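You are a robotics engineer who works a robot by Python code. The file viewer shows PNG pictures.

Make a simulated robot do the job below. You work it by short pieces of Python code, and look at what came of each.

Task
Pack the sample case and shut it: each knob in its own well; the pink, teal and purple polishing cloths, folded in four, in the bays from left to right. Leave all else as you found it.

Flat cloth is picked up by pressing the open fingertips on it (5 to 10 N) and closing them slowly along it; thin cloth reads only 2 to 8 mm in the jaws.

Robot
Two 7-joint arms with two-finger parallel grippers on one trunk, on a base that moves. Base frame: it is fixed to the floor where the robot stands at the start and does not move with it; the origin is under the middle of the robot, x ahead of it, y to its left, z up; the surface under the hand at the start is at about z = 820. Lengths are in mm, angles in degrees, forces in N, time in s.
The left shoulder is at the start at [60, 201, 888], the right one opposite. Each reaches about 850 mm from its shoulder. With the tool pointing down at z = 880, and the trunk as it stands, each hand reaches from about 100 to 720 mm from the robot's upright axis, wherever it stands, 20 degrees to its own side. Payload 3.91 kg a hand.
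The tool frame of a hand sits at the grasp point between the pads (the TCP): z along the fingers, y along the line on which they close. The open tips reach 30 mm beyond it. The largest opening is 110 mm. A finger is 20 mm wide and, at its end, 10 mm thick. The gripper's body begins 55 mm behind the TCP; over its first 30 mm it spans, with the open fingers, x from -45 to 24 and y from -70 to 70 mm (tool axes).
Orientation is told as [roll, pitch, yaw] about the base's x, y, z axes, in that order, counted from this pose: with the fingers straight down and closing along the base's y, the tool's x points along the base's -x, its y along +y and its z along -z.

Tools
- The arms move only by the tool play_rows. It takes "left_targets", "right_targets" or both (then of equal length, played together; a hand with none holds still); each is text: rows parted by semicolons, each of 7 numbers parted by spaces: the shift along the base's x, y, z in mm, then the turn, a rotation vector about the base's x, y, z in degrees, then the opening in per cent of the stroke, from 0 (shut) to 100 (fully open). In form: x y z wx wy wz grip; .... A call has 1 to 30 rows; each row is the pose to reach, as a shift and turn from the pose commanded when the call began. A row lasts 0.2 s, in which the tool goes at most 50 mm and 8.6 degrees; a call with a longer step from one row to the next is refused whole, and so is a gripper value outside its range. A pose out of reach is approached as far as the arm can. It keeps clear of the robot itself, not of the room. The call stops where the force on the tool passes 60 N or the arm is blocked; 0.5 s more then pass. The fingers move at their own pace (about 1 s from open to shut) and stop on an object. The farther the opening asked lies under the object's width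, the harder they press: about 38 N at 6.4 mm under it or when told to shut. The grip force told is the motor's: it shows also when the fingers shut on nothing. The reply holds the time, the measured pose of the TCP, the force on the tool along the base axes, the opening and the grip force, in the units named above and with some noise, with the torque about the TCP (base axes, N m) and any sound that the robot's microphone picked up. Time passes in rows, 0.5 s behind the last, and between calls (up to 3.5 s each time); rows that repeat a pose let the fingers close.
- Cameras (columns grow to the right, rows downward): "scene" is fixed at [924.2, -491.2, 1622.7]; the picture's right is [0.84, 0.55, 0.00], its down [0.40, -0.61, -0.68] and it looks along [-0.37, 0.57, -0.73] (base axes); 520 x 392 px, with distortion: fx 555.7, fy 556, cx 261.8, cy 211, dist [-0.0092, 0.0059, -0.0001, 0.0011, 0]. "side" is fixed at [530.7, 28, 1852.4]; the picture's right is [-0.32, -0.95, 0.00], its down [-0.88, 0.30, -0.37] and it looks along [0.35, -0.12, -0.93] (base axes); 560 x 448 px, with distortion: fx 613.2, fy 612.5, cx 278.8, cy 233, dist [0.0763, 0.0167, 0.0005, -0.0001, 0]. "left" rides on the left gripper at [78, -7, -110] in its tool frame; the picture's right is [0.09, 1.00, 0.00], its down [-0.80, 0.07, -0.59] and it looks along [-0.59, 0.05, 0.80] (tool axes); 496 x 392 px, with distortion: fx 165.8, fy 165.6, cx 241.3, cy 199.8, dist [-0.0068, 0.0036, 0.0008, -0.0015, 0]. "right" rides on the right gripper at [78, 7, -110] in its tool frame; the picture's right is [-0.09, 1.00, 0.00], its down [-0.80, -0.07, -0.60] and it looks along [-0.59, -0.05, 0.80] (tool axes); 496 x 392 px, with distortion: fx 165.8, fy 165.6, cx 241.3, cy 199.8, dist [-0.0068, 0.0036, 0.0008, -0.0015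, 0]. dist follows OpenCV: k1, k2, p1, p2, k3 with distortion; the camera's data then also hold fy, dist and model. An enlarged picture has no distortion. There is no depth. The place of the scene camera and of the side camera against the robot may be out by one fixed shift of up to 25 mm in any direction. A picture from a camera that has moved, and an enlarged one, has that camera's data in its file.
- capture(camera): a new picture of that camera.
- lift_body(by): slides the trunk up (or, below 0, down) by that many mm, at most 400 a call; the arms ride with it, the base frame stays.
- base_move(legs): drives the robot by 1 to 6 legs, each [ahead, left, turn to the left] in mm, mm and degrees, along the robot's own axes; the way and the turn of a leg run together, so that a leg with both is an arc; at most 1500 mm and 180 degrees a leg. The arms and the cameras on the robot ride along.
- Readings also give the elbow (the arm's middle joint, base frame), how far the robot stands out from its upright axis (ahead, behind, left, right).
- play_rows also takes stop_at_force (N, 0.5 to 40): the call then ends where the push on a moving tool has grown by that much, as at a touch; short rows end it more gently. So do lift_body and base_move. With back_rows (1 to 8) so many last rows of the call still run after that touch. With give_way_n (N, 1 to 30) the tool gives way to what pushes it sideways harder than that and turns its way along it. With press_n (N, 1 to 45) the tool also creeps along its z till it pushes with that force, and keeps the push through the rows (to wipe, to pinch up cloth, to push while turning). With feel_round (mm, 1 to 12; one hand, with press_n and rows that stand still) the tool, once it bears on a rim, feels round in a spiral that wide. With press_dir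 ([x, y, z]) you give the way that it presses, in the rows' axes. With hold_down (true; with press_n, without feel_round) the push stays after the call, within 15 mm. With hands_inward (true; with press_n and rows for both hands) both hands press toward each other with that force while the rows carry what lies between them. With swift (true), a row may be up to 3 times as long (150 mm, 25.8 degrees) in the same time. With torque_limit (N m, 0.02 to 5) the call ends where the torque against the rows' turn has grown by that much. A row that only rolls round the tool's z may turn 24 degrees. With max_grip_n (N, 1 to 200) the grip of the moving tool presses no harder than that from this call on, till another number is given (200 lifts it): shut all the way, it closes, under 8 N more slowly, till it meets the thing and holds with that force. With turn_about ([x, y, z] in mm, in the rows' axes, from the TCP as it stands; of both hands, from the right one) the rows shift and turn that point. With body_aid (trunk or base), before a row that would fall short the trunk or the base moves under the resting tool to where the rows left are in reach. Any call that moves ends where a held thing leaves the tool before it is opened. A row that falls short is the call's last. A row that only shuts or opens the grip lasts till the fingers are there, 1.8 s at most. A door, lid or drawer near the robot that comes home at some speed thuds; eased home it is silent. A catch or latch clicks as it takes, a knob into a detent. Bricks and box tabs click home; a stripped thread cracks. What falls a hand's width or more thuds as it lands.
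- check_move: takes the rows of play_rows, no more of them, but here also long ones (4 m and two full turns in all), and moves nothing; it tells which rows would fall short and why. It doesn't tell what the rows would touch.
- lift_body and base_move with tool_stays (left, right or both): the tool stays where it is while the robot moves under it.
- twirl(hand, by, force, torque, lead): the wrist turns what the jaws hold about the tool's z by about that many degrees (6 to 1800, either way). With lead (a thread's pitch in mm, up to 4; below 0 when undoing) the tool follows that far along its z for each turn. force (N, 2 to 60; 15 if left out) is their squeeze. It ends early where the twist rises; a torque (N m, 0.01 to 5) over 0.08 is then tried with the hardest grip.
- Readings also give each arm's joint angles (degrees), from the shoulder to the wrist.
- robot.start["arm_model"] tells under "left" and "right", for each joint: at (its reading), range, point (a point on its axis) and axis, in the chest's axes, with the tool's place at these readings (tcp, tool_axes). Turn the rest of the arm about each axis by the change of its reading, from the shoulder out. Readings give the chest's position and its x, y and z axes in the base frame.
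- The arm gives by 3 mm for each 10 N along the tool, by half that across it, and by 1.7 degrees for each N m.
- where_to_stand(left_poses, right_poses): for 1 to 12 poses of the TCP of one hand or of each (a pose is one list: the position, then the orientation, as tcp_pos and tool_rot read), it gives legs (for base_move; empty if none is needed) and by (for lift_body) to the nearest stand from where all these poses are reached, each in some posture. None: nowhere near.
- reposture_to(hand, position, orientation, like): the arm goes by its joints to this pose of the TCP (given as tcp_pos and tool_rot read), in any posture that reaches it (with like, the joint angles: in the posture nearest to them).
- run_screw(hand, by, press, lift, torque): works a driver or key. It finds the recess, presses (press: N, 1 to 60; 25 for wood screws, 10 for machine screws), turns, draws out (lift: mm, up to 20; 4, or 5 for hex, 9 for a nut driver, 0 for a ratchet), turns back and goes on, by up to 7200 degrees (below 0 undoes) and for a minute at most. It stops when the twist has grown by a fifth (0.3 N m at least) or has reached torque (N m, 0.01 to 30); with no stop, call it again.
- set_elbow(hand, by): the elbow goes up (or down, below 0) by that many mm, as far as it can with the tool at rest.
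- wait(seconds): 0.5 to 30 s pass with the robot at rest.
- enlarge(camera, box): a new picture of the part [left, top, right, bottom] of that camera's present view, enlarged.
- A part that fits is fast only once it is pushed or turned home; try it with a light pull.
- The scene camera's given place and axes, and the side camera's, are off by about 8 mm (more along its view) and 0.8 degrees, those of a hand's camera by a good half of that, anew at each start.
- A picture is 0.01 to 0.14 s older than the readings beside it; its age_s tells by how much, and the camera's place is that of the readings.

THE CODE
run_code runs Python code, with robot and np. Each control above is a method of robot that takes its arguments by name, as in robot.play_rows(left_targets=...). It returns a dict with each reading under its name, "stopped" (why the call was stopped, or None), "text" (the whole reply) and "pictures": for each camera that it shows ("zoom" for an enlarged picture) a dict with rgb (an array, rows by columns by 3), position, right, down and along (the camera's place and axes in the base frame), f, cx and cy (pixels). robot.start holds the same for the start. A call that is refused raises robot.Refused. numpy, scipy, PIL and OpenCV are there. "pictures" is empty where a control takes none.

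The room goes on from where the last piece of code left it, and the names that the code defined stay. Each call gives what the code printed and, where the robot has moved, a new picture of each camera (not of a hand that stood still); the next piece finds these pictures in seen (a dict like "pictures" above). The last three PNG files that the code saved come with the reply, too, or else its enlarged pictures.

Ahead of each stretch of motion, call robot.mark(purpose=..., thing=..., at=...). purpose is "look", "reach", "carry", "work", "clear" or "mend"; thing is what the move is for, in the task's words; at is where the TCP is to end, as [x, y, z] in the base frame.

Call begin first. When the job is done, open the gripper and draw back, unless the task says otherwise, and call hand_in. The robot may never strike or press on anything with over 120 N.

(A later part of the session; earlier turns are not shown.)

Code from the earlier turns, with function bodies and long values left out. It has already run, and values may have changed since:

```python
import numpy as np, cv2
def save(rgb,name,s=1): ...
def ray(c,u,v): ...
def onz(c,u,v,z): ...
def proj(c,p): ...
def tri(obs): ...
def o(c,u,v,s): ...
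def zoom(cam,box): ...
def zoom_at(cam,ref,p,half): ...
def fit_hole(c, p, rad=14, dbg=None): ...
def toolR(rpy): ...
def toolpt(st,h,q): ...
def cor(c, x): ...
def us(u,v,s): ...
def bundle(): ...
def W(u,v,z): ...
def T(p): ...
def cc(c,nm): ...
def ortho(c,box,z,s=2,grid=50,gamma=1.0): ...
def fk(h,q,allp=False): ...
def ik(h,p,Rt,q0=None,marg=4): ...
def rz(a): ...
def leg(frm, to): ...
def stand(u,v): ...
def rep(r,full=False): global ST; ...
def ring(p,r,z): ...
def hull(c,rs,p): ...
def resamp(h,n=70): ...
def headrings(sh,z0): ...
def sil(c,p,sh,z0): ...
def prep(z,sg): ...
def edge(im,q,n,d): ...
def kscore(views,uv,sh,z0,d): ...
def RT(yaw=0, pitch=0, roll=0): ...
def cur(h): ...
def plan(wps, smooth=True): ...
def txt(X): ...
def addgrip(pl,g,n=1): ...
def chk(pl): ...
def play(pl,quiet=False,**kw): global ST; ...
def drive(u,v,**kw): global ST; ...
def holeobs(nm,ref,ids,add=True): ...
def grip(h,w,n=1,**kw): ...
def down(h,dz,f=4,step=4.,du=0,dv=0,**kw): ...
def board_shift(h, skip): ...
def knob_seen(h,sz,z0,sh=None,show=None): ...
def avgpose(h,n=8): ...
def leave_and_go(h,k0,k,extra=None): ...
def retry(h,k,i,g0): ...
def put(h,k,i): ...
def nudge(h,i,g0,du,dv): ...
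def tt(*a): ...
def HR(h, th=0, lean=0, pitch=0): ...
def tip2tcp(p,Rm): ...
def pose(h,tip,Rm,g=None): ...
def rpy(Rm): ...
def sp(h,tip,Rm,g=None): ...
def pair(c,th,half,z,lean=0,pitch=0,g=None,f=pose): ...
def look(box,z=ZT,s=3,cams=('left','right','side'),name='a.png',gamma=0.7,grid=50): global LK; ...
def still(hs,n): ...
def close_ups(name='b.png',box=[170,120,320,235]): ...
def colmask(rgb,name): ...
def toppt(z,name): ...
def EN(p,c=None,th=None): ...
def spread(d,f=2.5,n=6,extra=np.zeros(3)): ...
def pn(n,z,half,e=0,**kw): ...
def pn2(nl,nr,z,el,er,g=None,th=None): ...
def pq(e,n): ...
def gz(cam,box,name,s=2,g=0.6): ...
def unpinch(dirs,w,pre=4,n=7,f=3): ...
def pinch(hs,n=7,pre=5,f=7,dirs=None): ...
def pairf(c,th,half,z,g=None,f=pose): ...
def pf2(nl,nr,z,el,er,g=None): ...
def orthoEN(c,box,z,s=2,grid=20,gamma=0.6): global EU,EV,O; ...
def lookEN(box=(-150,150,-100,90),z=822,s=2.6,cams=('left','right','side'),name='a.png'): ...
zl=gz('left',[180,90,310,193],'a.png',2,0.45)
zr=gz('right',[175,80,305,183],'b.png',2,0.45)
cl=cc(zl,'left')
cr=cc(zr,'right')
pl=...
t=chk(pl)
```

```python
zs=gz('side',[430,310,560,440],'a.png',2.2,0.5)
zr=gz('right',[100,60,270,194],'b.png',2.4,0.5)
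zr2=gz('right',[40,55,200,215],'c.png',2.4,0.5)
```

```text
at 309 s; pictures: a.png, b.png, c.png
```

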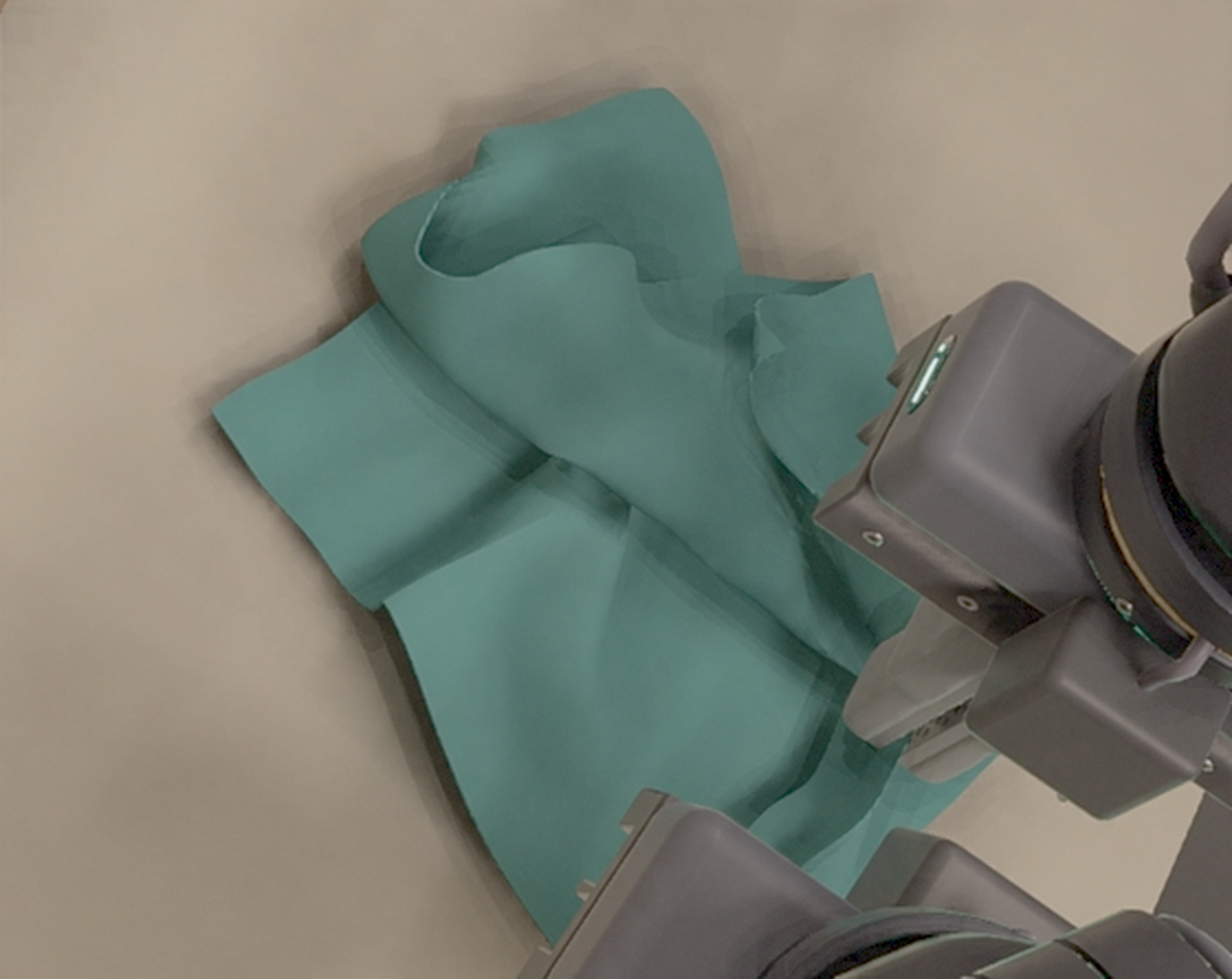

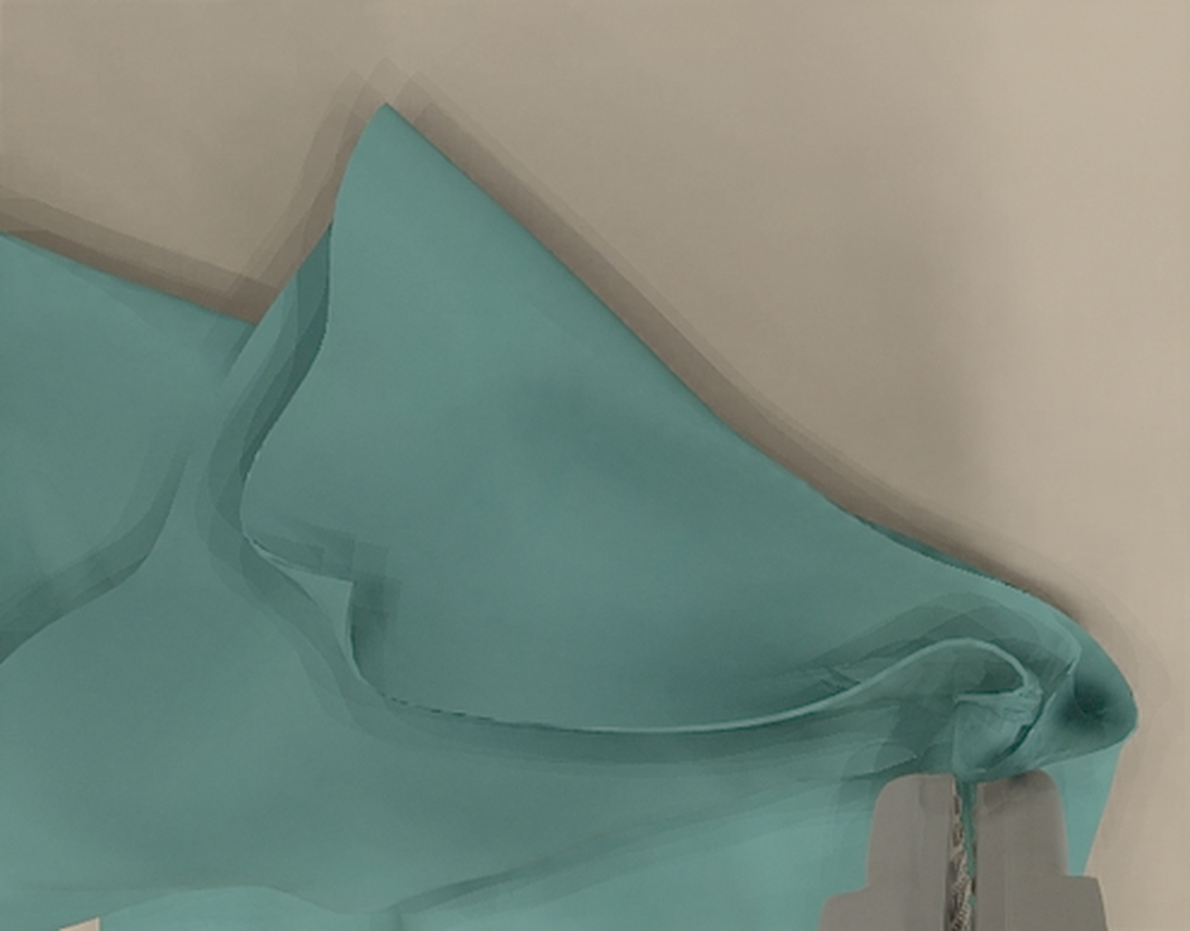

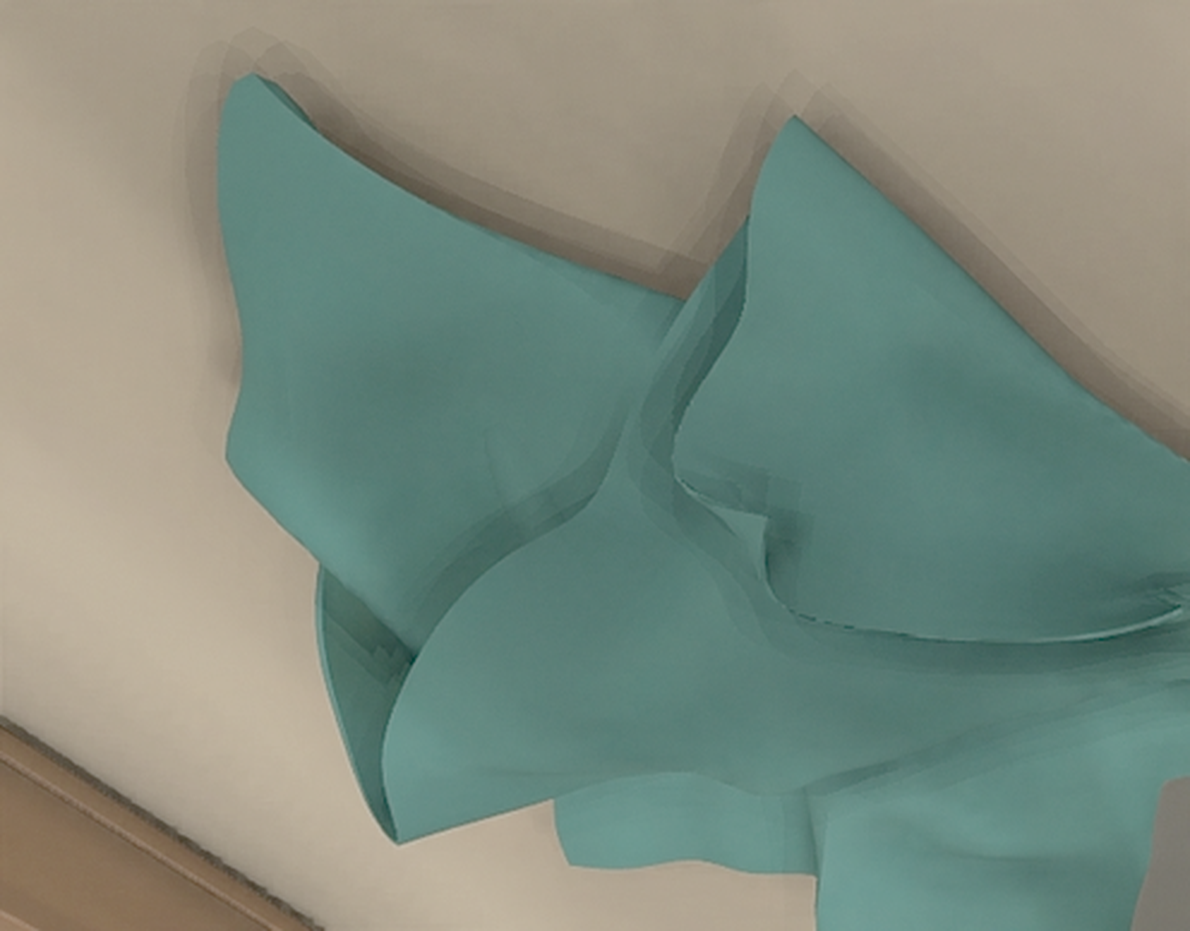

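```python
cs=cc(zs,'side'); cr=cc(zr,'right')
for nm,a,b in [('tip',(873,274),(386,103)),('K',(780,346),(352,580)),('curlA',(757,302),(245,538)),('curlB',(757,362),(355,672))]:
    print(nm,tt(o(cs,*a,2.2),o(cr,*b,2.4)))
# edge curve: match by epipolar distance
def curve_match(c1,P1,s1,c2,P2,s2):
    P2=np.array(P2,float); t=np.linspace(0,len(P2)-1,200); Q=np.stack([np.interp(t,range(len(P2)),P2[:,j]) for j in (0,1)],1)
    for p in P1:
        best=min((tri([o(c1,*p,s1),o(c2,*q,s2)]) for q in Q),key=lambda r:sum(r[1])); print(p,T(best[0]).round(1),best[1])
curve_match(cs,[(750,385),(756,420),(775,455),(812,497)],2.2,cr,[(355,672),(400,703),(500,722),(600,731),(700,727),(800,710),(880,672),(960,640)],2.4)
print('side edge')
curve_match(cs,[(770,296),(800,295),(830,288)],2.2,cr,[(245,538),(243,490),(270,420),(318,350),(330,280),(335,200),(360,135)],2.4)
```

```text
tip (array([333.2, 108.4, 826.4]), [1.5, 1.5])
K (array([299.6, 124.2, 848.8]), [1.6, 1.6])
curlA (array([305.6, 132.3, 848.5]), [1.7, 1.7])
curlB (array([292. , 127.5, 852.9]), [2.1, 2.1])
(750, 385) [289.1 127.6 850.4] [0.0, 0.0]
(756, 420) [283.2 123.2 849.5] [0.0, 0.0]
(775, 455) [279.  116.4 848.1] [0.0, 0.0]
(812, 497) [275.3 106.  847.4] [0.1, 0.1]
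side edge
(770, 296) [322.2 124.  814.6] [0.0, 0.0]
(800, 295) [322.9 120.2 822.8] [0.0, 0.0]
(830, 288) [327.  115.7 825.1] [0.0, 0.0]
at 309 s; pictures: none, as the robot has not moved
```

```python
sc=cc(robot.capture(camera='scene')['pictures']['scene'],'scene'); sd=cc(robot.capture(camera='side')['pictures']['side'],'side')
print(T(np.array(sc['position'])).round(),T(np.array(sd['position'])).round())
for p in [(275,150,915),(200,160,915),(160,160,915),(200,200,915),(150,200,1130),(120,160,915)]:
    print(p,proj(sc,[W(*p)]).round(),proj(sd,[W(*p)]).round())
def mk(LA,thl,RW,thr,ln):
    return plan([dict(left=pose('left',(170,73,839),HR('left',-5,11)),right=pose('right',(246,63,840),HR('right',-5,11),26),n=3),
         dict(left=pose('left',(170,80,860),HR('left',-5,11)),right=pose('right',(256,60,885),HR('right',-8,15),34),v=20),
         dict(left=pose('left',(165,130,1000),HR('left',-22,5)),right=pose('right',(330,60,930),HR('right',-25,42),50),v=36),
         dict(left=pose('left',LA,HR('left',thl,0)),right=pose('right',RW,HR('right',thr,ln),50),v=36)])
pl=mk((150,190,1135),-35,(320,75,940),-35,65); print(len(pl['left']),chk(pl))
```

```text
[ 580.  328. 1631.] [ -62.  351. 1856.]
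(275, 150, 915) [[101. 422.]] [[508. 353.]]
(200, 160, 915) [[112. 368.]] [[481. 393.]]
(160, 160, 915) [[114. 342.]] [[469. 417.]]
(200, 200, 915) [[141. 365.]] [[456. 378.]]
(150, 200, 1130) [[112. 239.]] [[487. 387.]]
(120, 160, 915) [[116. 318.]] [[457. 441.]]
16 every row is in reach
at 309 s; pictures: scene, side
```

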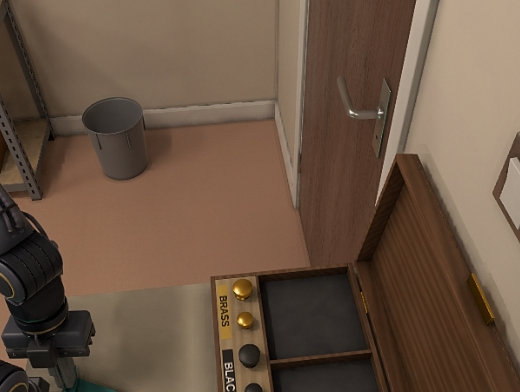

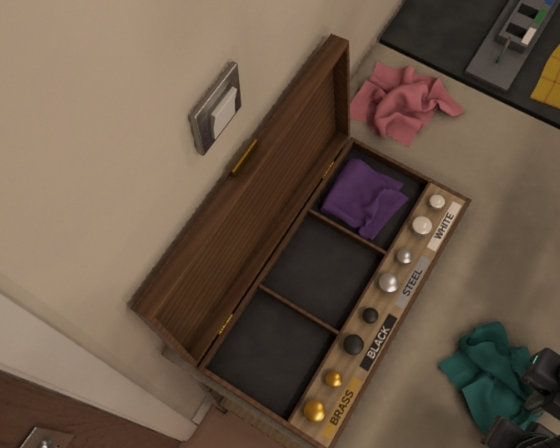

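```python
pl=mk((150,190,1145),-35,(320,75,945),-35,65)
robot.mark(purpose='mend',thing='teal polishing cloth',at=W(150,190,1175).tolist())
play(pl)
```

```text
t=312.9 stop=None
 left T=[ 151.3  187.6 1176.2] rot=[-0.3, -0.2, -85.1] F=[0.0, -0.2, -0.3] w=2.0 g=38.3
 right T=[344.3  60.4 956.5] rot=[0.0, -63.5, 95.4] F=[-0.5, 0.7, 0.1] w=50.2 g=0.1
  >> left joints allow a turn about the tool's z of: [80.0, -280.0] | right joints allow a turn about the tool's z of: [330.0, -10.0]
at 313 s; pictures: scene, right, left, side
```

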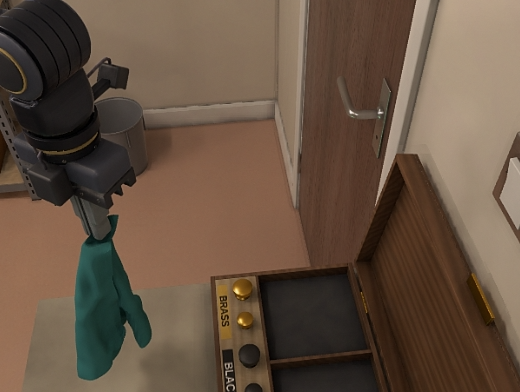

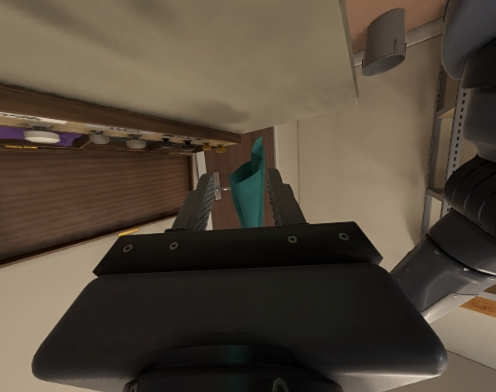

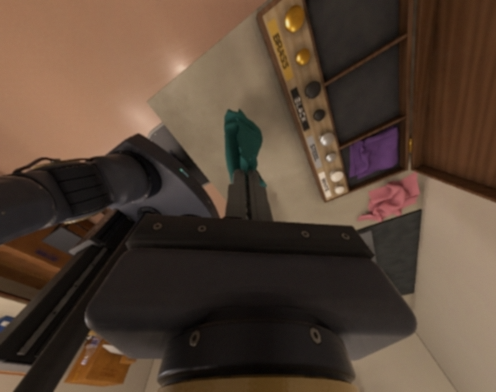

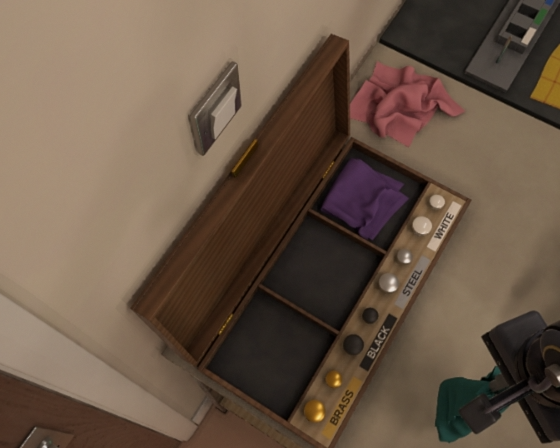

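```python
zc=gz('scene',[40,220,200,392],'a.png',2.2,0.5)
zr=gz('right',[130,30,370,230],'b.png',2.2,0.5)
zl=gz('left',[160,70,330,204],'c.png',2,0.5)
```

```text
at 315 s; pictures: a.png, b.png, c.png
```

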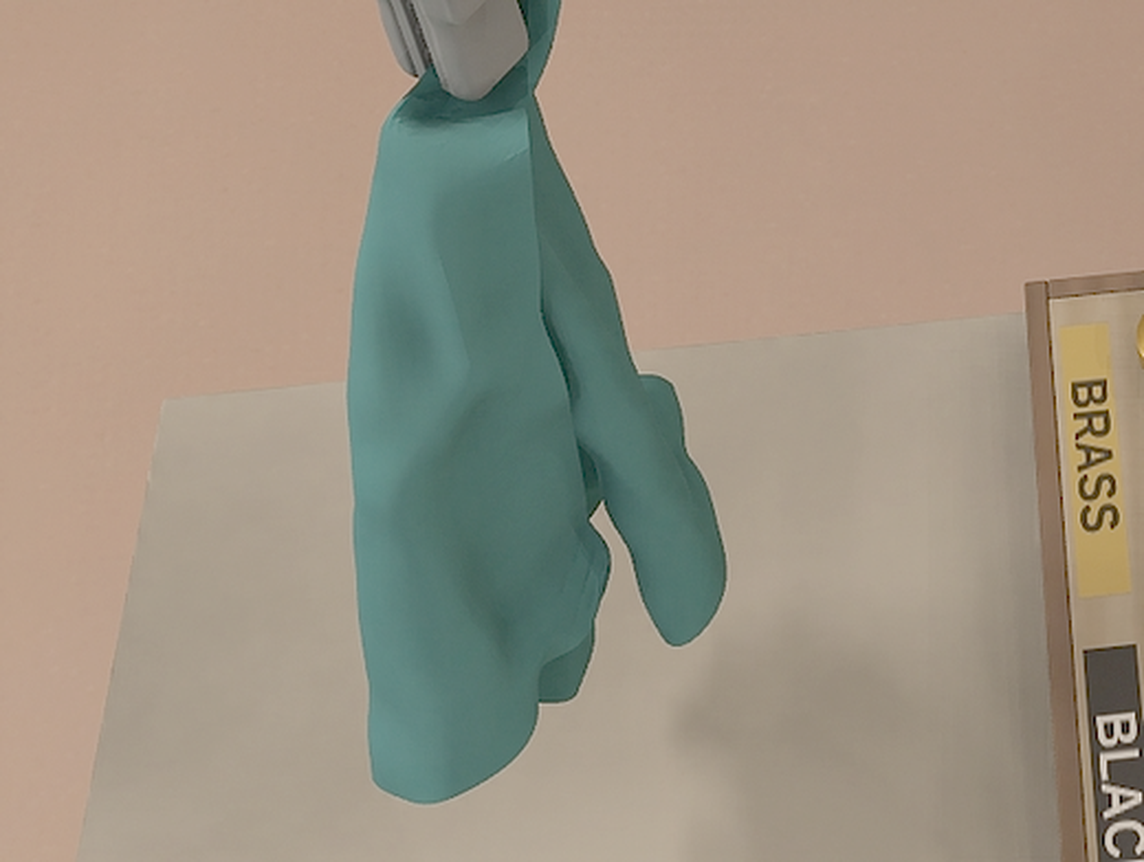

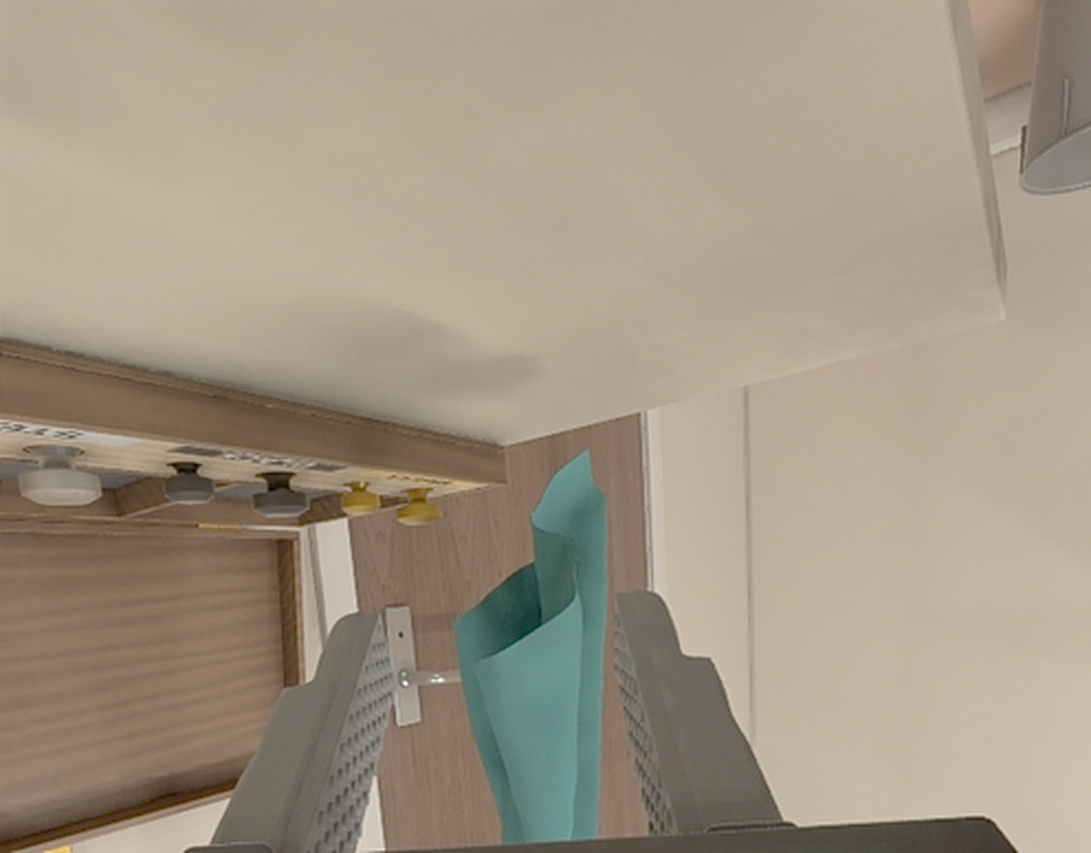

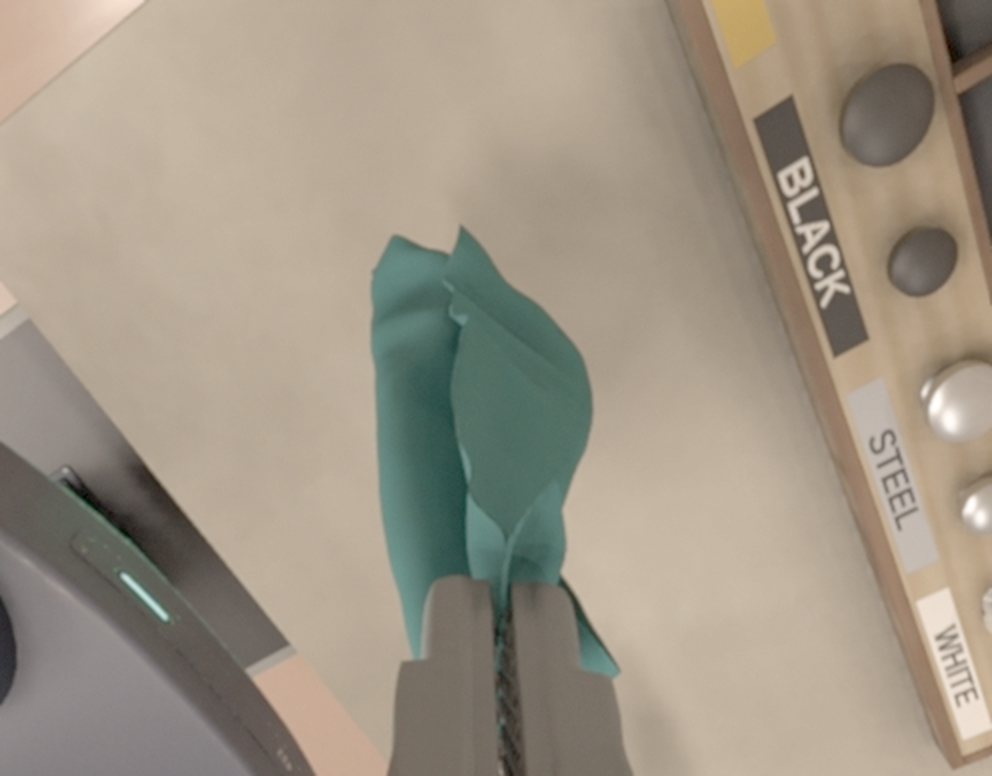

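```python
zc=gz('scene',[75,300,165,390],'a.png',2.2,0.4)
zr=gz('right',[212,130,292,230],'b.png',2.4,0.45)
zl=gz('left',[235,150,295,197],'c.png',2,0.5)
```

```text
at 315 s; pictures: a.png, b.png, c.png
```

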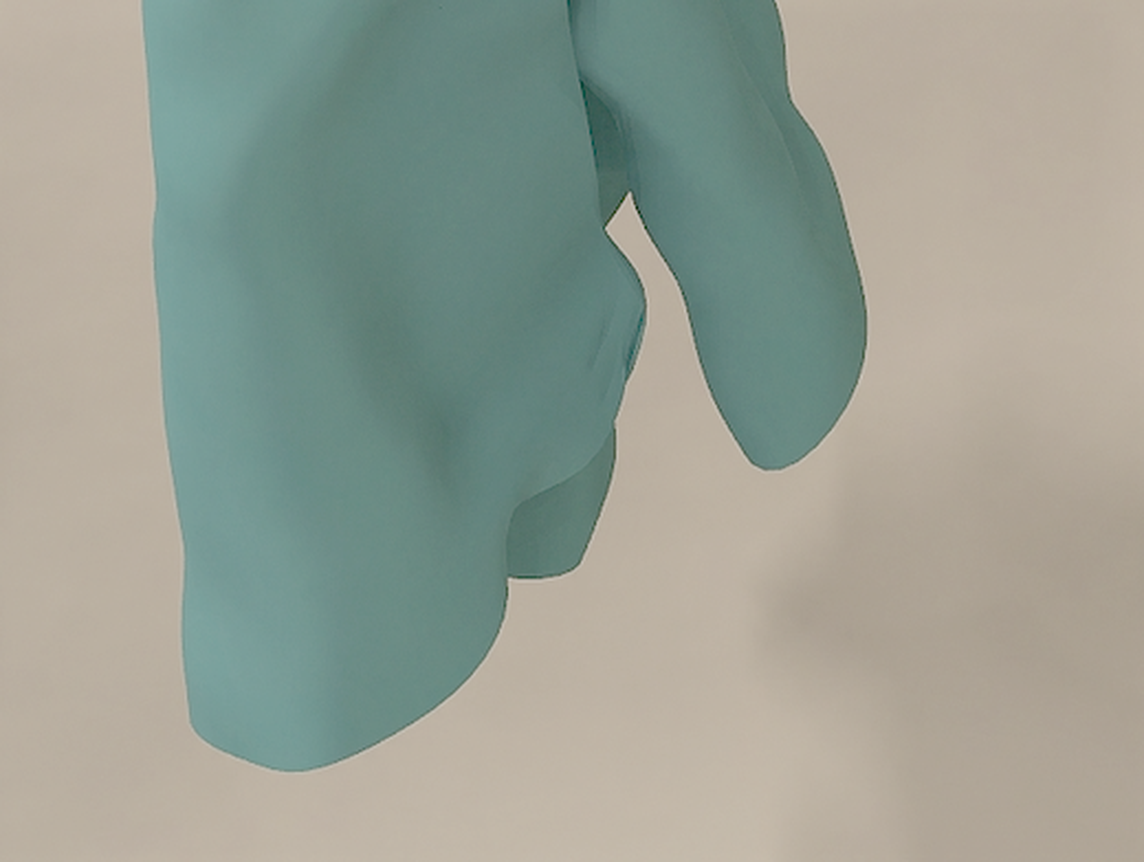

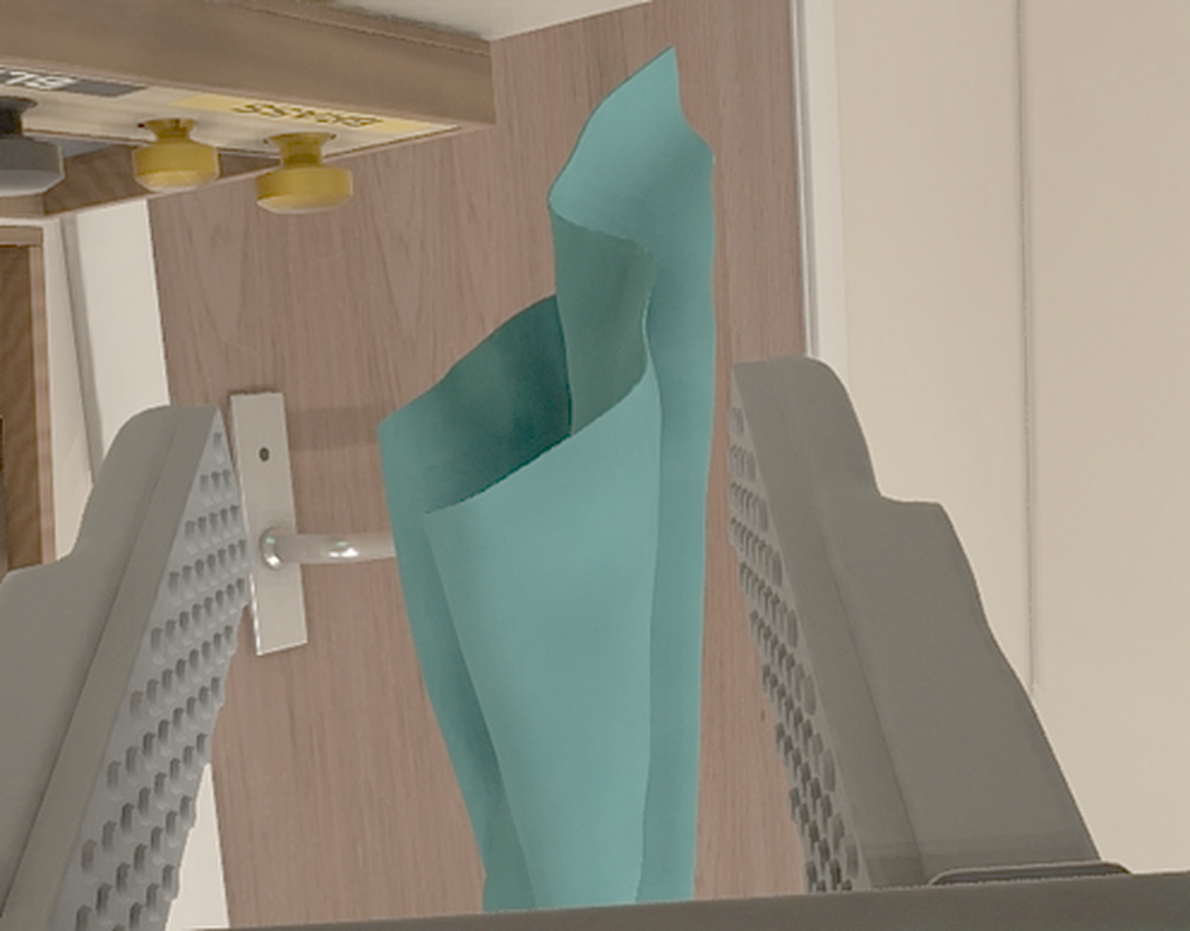

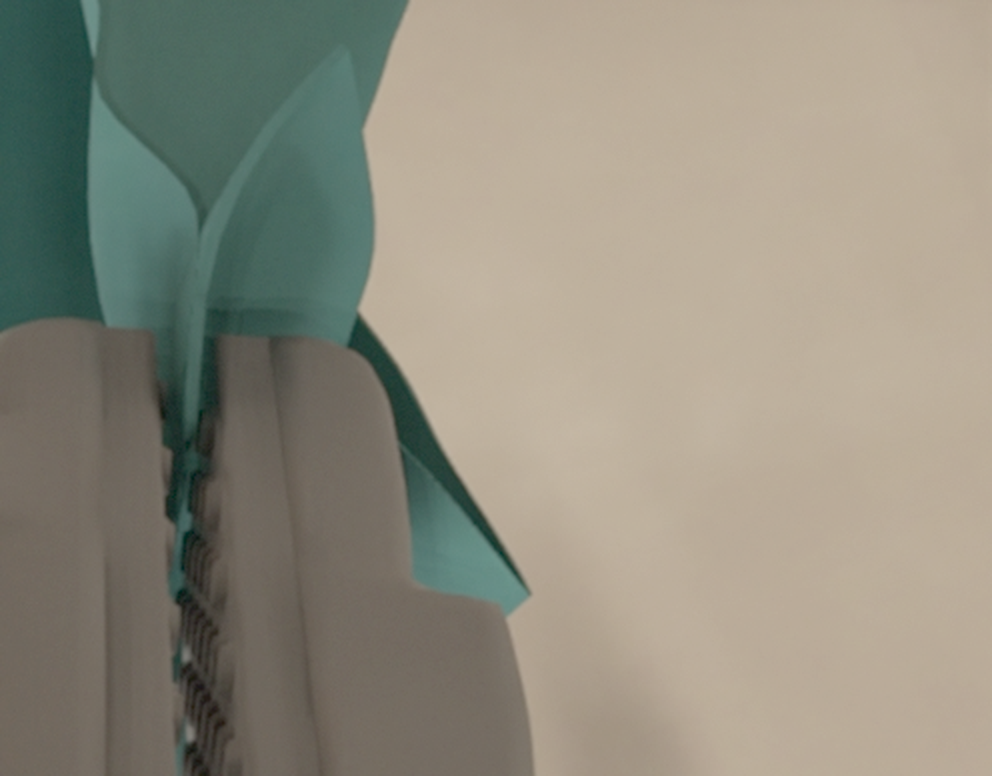

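```python
cs=cc(zc,'scene'); cr=cc(zr,'right'); cl=cc(zl,'left')
print('K',tt(o(cl,531,596,2),o(cr,425,515,2.4)))
Kp,_=tri([o(cl,531,596,2),o(cr,425,515,2.4)])
print('in scene',(proj(cs,[Kp])+.5)*2.2-.5)
print('bottom edge')
curve_match(cr,[(470,500),(520,468),(580,428),(630,390),(645,360),(645,310),(652,258),(600,232),(550,200)],2.4,cs,[(645,310),(630,380),(612,430),(590,465),(520,505),(507,540),(507,600),(480,665),(400,730),(300,770),(240,757),(192,725)],2.2)
print('upright edge')
curve_match(cr,[(440,570),(460,640),(490,740),(520,860)],2.4,cs,[(645,310),(635,275),(605,230),(595,160),(580,70),(568,0)],2.2)
print('C',tt(o(cr,672,47,2.4),o(cs,580,565,2.2)))
print('flute2',tt(o(cr,380,425,2.4),o(cs,775,468,2.2)))
```

```text
K (array([263.3, 162.2, 965.3]), [22.9, 22.9])
in scene [[403.68073714 914.45329424]]
bottom edge
(470, 500) [184.1 187.1 962. ] [0.0, 0.0]
(520, 468) [232.8 137.3 952.4] [0.1, 0.1]
(580, 428) [225.7 129.1 946.4] [0.0, 0.0]
(630, 390) [219.5 123.5 940.2] [1.1, 1.1]
(645, 360) [216.9 122.  935.3] [1.2, 1.2]
(645, 310) [214.3 121.6 927.4] [0.0, 0.0]
(652, 258) [211.6 121.3 918.6] [0.1, 0.1]
(600, 232) [142.  176.4 905.5] [0.1, 0.1]
(550, 200) [189.2 157.1 903.1] [0.0, 0.0]
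upright edge
(440, 570) [186.1 193.3 977.9] [2.0, 2.0]
(460, 640) [185.6 191.9 992.8] [0.0, 0.0]
(490, 740) [ 178.9  191.  1017. ] [0.0, 0.0]
(520, 860) [ 175.8  190.8 1045. ] [3.0, 3.0]
C (array([156.7, 154.6, 868.2]), [7.7, 7.7])
flute2 (array([192. , 204.3, 944.5]), [0.2, 0.2])
at 315 s; pictures: none, as the robot has not moved
```

```python
import cv2
def epi(cfrom,pts,s,cto,sto,gam=0.4,rng=(120,330)):
    im=np.clip((cto['rgb']/255.)**gam*255,0,255).astype(np.uint8); im=cv2.resize(im,None,fx=sto,fy=sto,interpolation=cv2.INTER_CUBIC)
    cols=[(255,0,0),(255,255,0),(0,0,255),(255,0,255),(0,0,0)]
    for k,p in enumerate(pts):
        O,r=ray(*o(cfrom,*p,s)); ds=np.arange(rng[0],rng[1],20); P=O+ds[:,None]*r; q=(proj(cto,P)+.5)*sto-.5
        cv2.polylines(im,[q.astype(np.int32)],False,cols[k%5],1)
        for qq,pp in zip(q,P):
            cv2.circle(im,tuple(int(x) for x in qq),2,cols[k%5],-1)
            if k==0: cv2.putText(im,str(T(pp).round().astype(int).tolist()),tuple(int(x) for x in qq+5),0,0.4,cols[0],1)
    return im
save(epi(cr,[(425,515),(490,740),(580,428),(645,360)],2.4,cs,2.2,rng=(200,420)),'a.png')
zl2=cc(zoom('left',[180,90,320,235]),'left')
save(epi(cr,[(425,515),(380,425),(672,47)],2.4,zl2,2.2,rng=(200,420)),'b.png')
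```

```text
at 315 s; pictures: a.png, b.png
```

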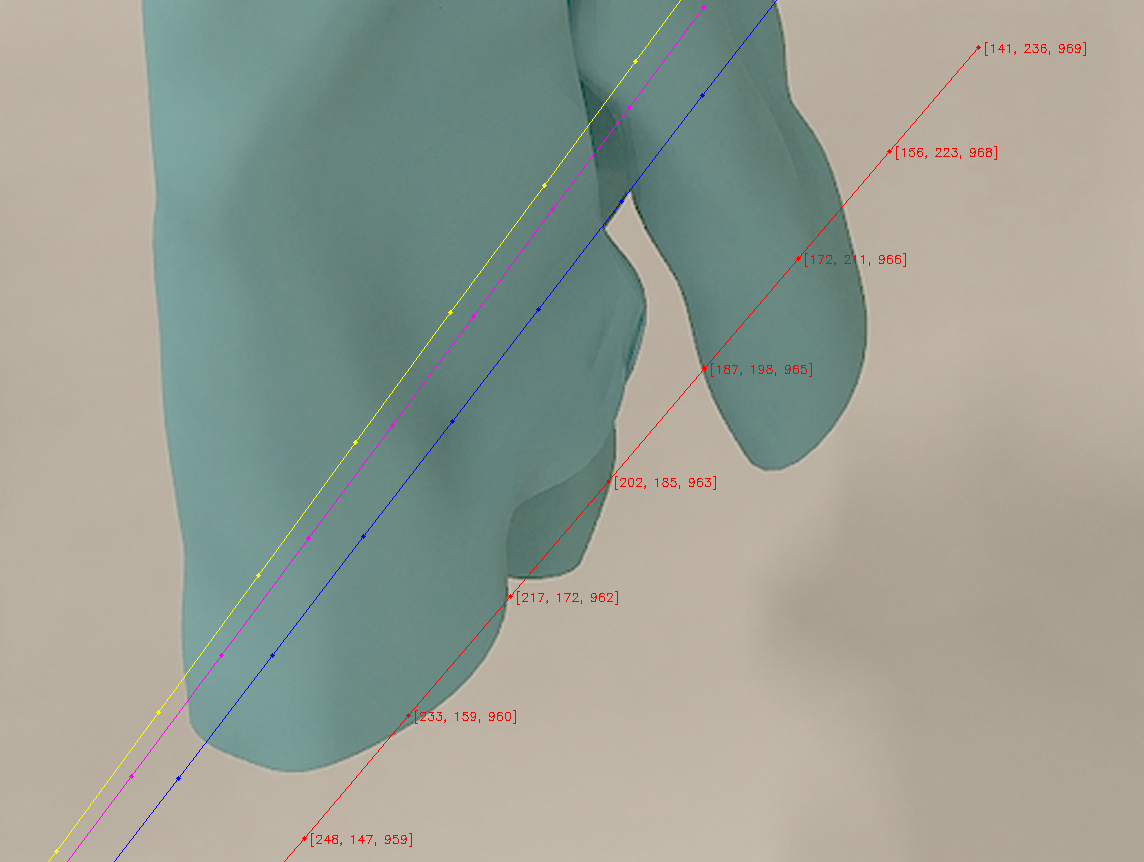

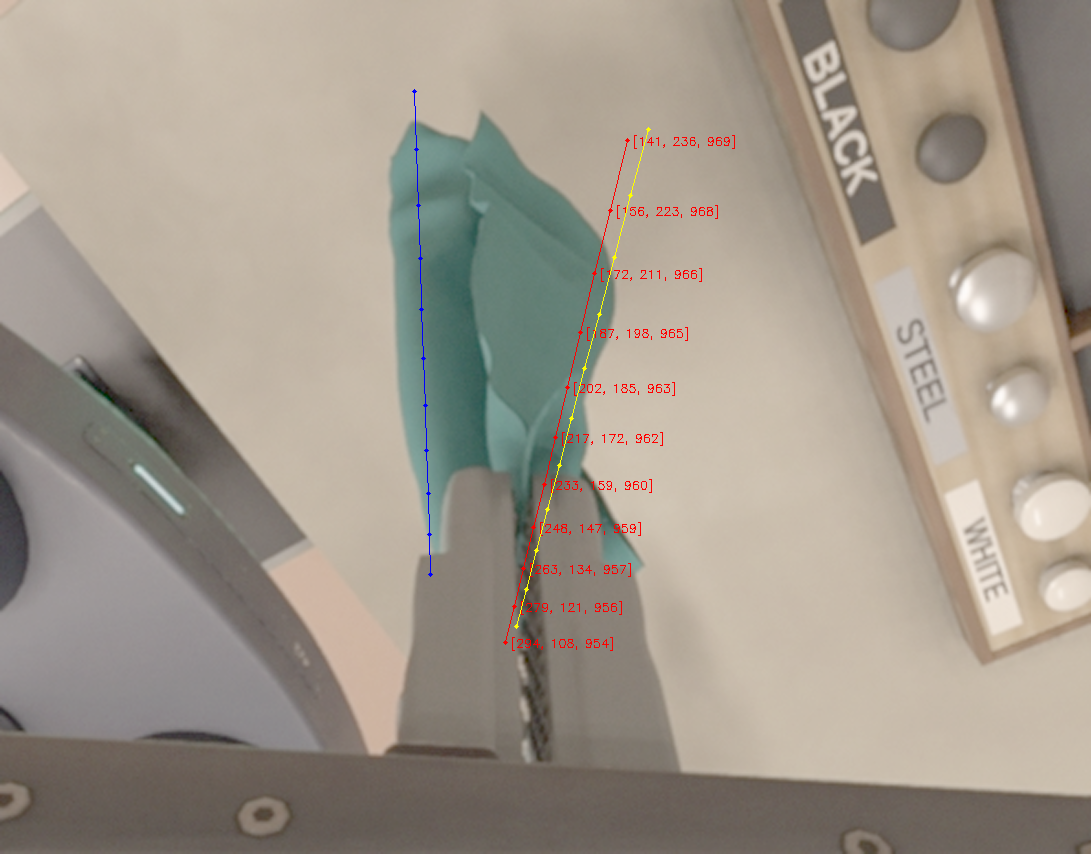

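```python
zs=gz('side',[425,365,505,445],'a.png',2,0.45)
zl=gz('left',[210,100,280,180],'b.png',2.4,0.45)
zc=gz('scene',[100,250,170,355],'c.png',2.4,0.45)
```

```text
at 315 s; pictures: a.png, b.png, c.png
```

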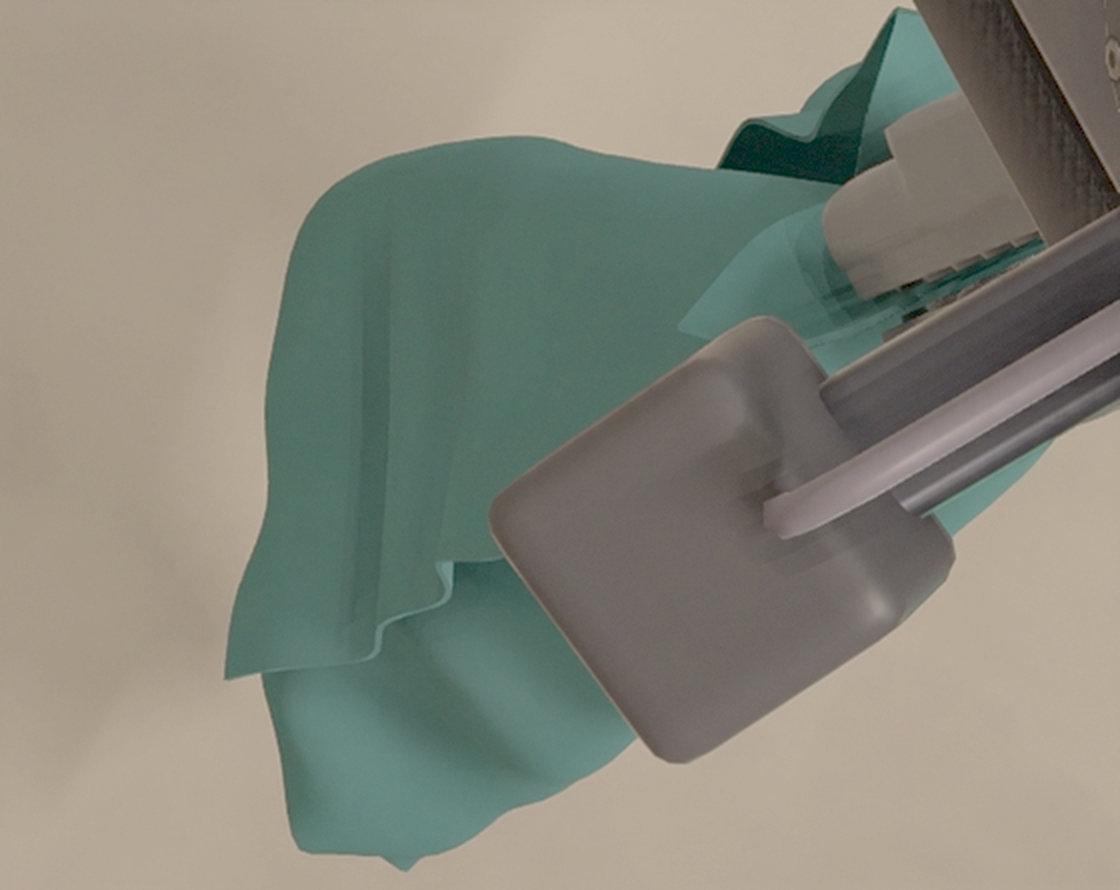

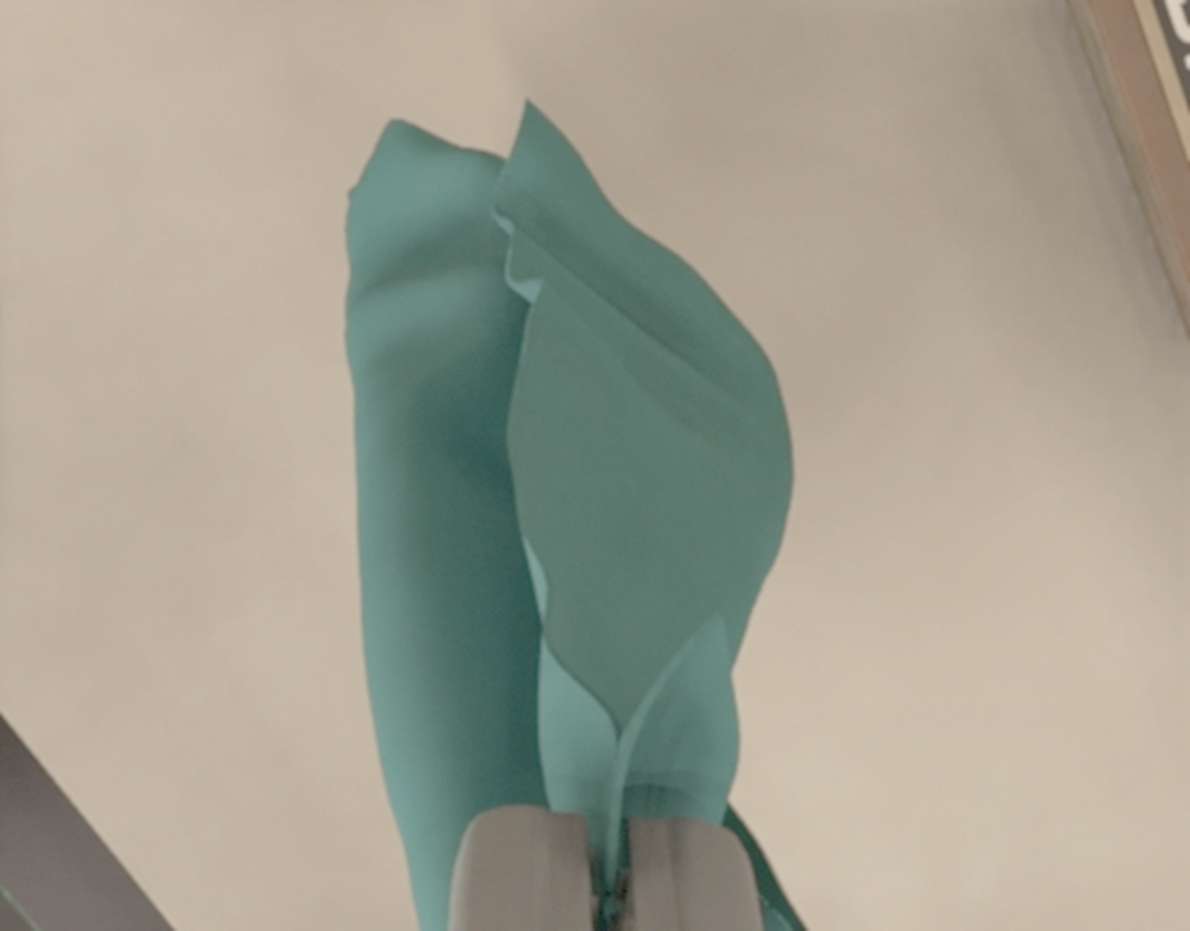

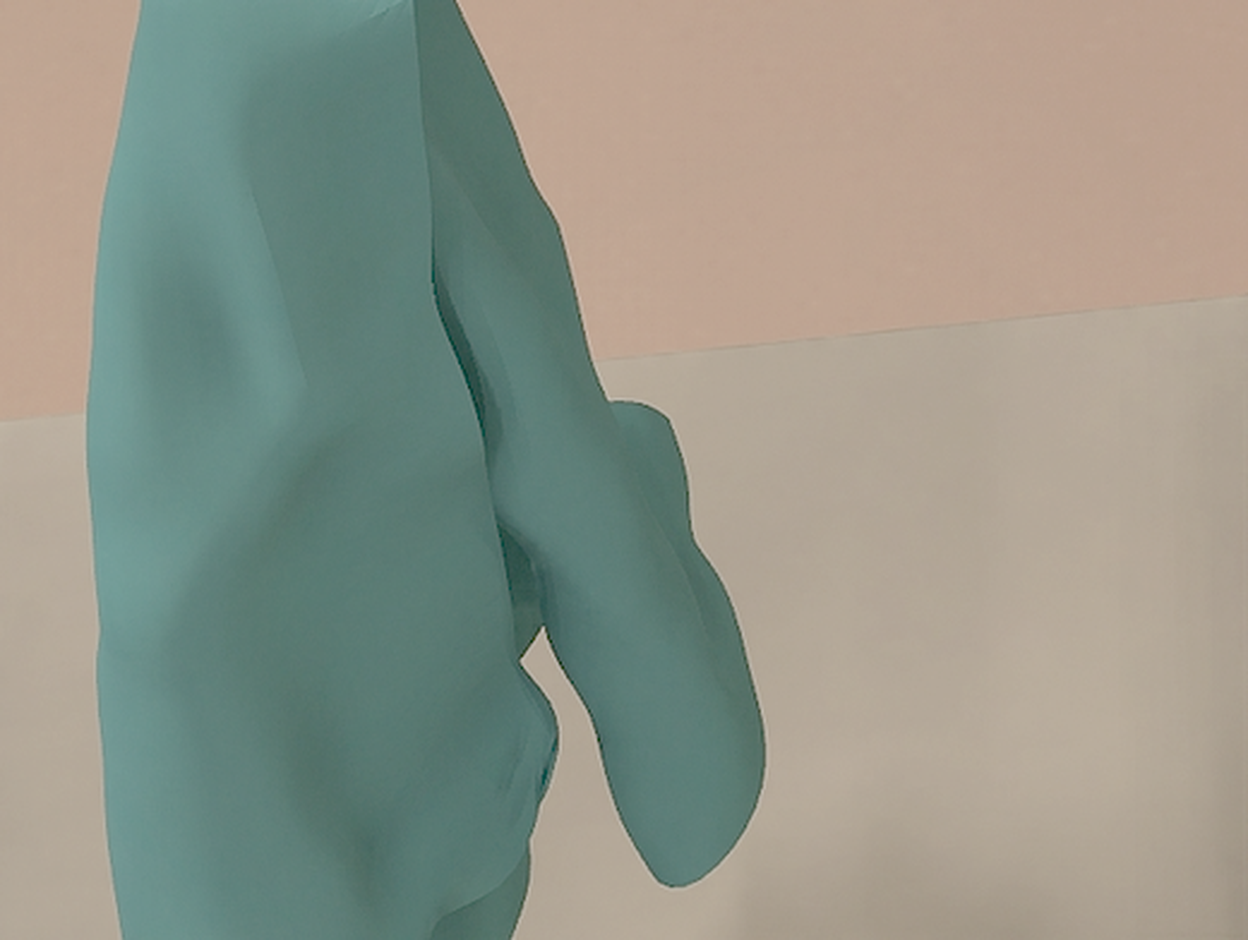

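```python
cd=cc(zs,'side'); cl=cc(zl,'left')
for nm,a,b in [('D',(226,679),(527,99)),('r1',(375,656),(494,212)),('r2',(445,601),(508,281)),('r3',(452,563),(535,302)),('C flute',(298,850),(395,120)),('C',(405,869),(349,192))]:
    print(nm,tt(o(cd,*a,2),o(cl,*b,2.4)))
curve_match(cd,[(238,600),(265,520),(267,420),(278,320),(305,220),(380,160)],2,cl,[(527,99),(575,155),(620,215),(690,265),(745,330),(775,375),(792,470),(780,550),(745,620)],2.4)
```

```text
D (array([115.2, 201.4, 947.5]), [0.3, 0.3])
r1 (array([122.9, 191. , 970.7]), [0.1, 0.1])
r2 (array([128.7, 190.4, 991.8]), [0.1, 0.1])
r3 (array([131.4, 193.2, 999.9]), [0.0, 0.0])
C flute (array([112.4, 173.8, 888.3]), [0.1, 0.1])
C (array([119.2, 158.6, 880.2]), [0.5, 0.5])
(238, 600) [126.6 203.1 938.7] [0.0, 0.0]
(265, 520) [136.6 205.2 942.3] [0.1, 0.1]
(267, 420) [147.8 210.5 941.8] [0.1, 0.1]
(278, 320) [161.5 213.9 934.8] [0.1, 0.1]
(305, 220) [176.  216.  930.8] [0.1, 0.1]
(380, 160) [184.3 213.3 946. ] [0.1, 0.1]
at 315 s; pictures: none, as the robot has not moved
```

```python
pl=plan([dict(left=pose('left',(151,188,1146),HR('left',30,0)),right=pose('right',(275,92,965),HR('right',-35,66),40),w=7),
         dict(left=pose('left',(151,188,1146),HR('left',95,0)),right=pose('right',(205,136,980),HR('right',-35,68),30),w=7)])
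t=chk(pl); print(len(pl['left']),t)
if 'every row' in t:
    robot.mark(purpose='reach',thing='teal polishing cloth',at=W(173,156,970).tolist())
    play(pl)
```

```text
21 every row is in reach
t=319.8 stop=None
 left T=[ 149.4  190.8 1175.1] rot=[0.2, 0.3, 44.9] F=[0.1, 0.3, 0.4] w=2.0 g=38.2
 right T=[227.4 120.8 993. ] rot=[-0.1, -67.8, 95.1] F=[-0.1, 0.0, -0.5] w=31.0 g=0.1
  >> left joints allow a turn about the tool's z of: [210.0, -150.0] | right joints allow a turn about the tool's z of: [360.0, -60.0]
at 320 s; pictures: scene, right, left, side
```

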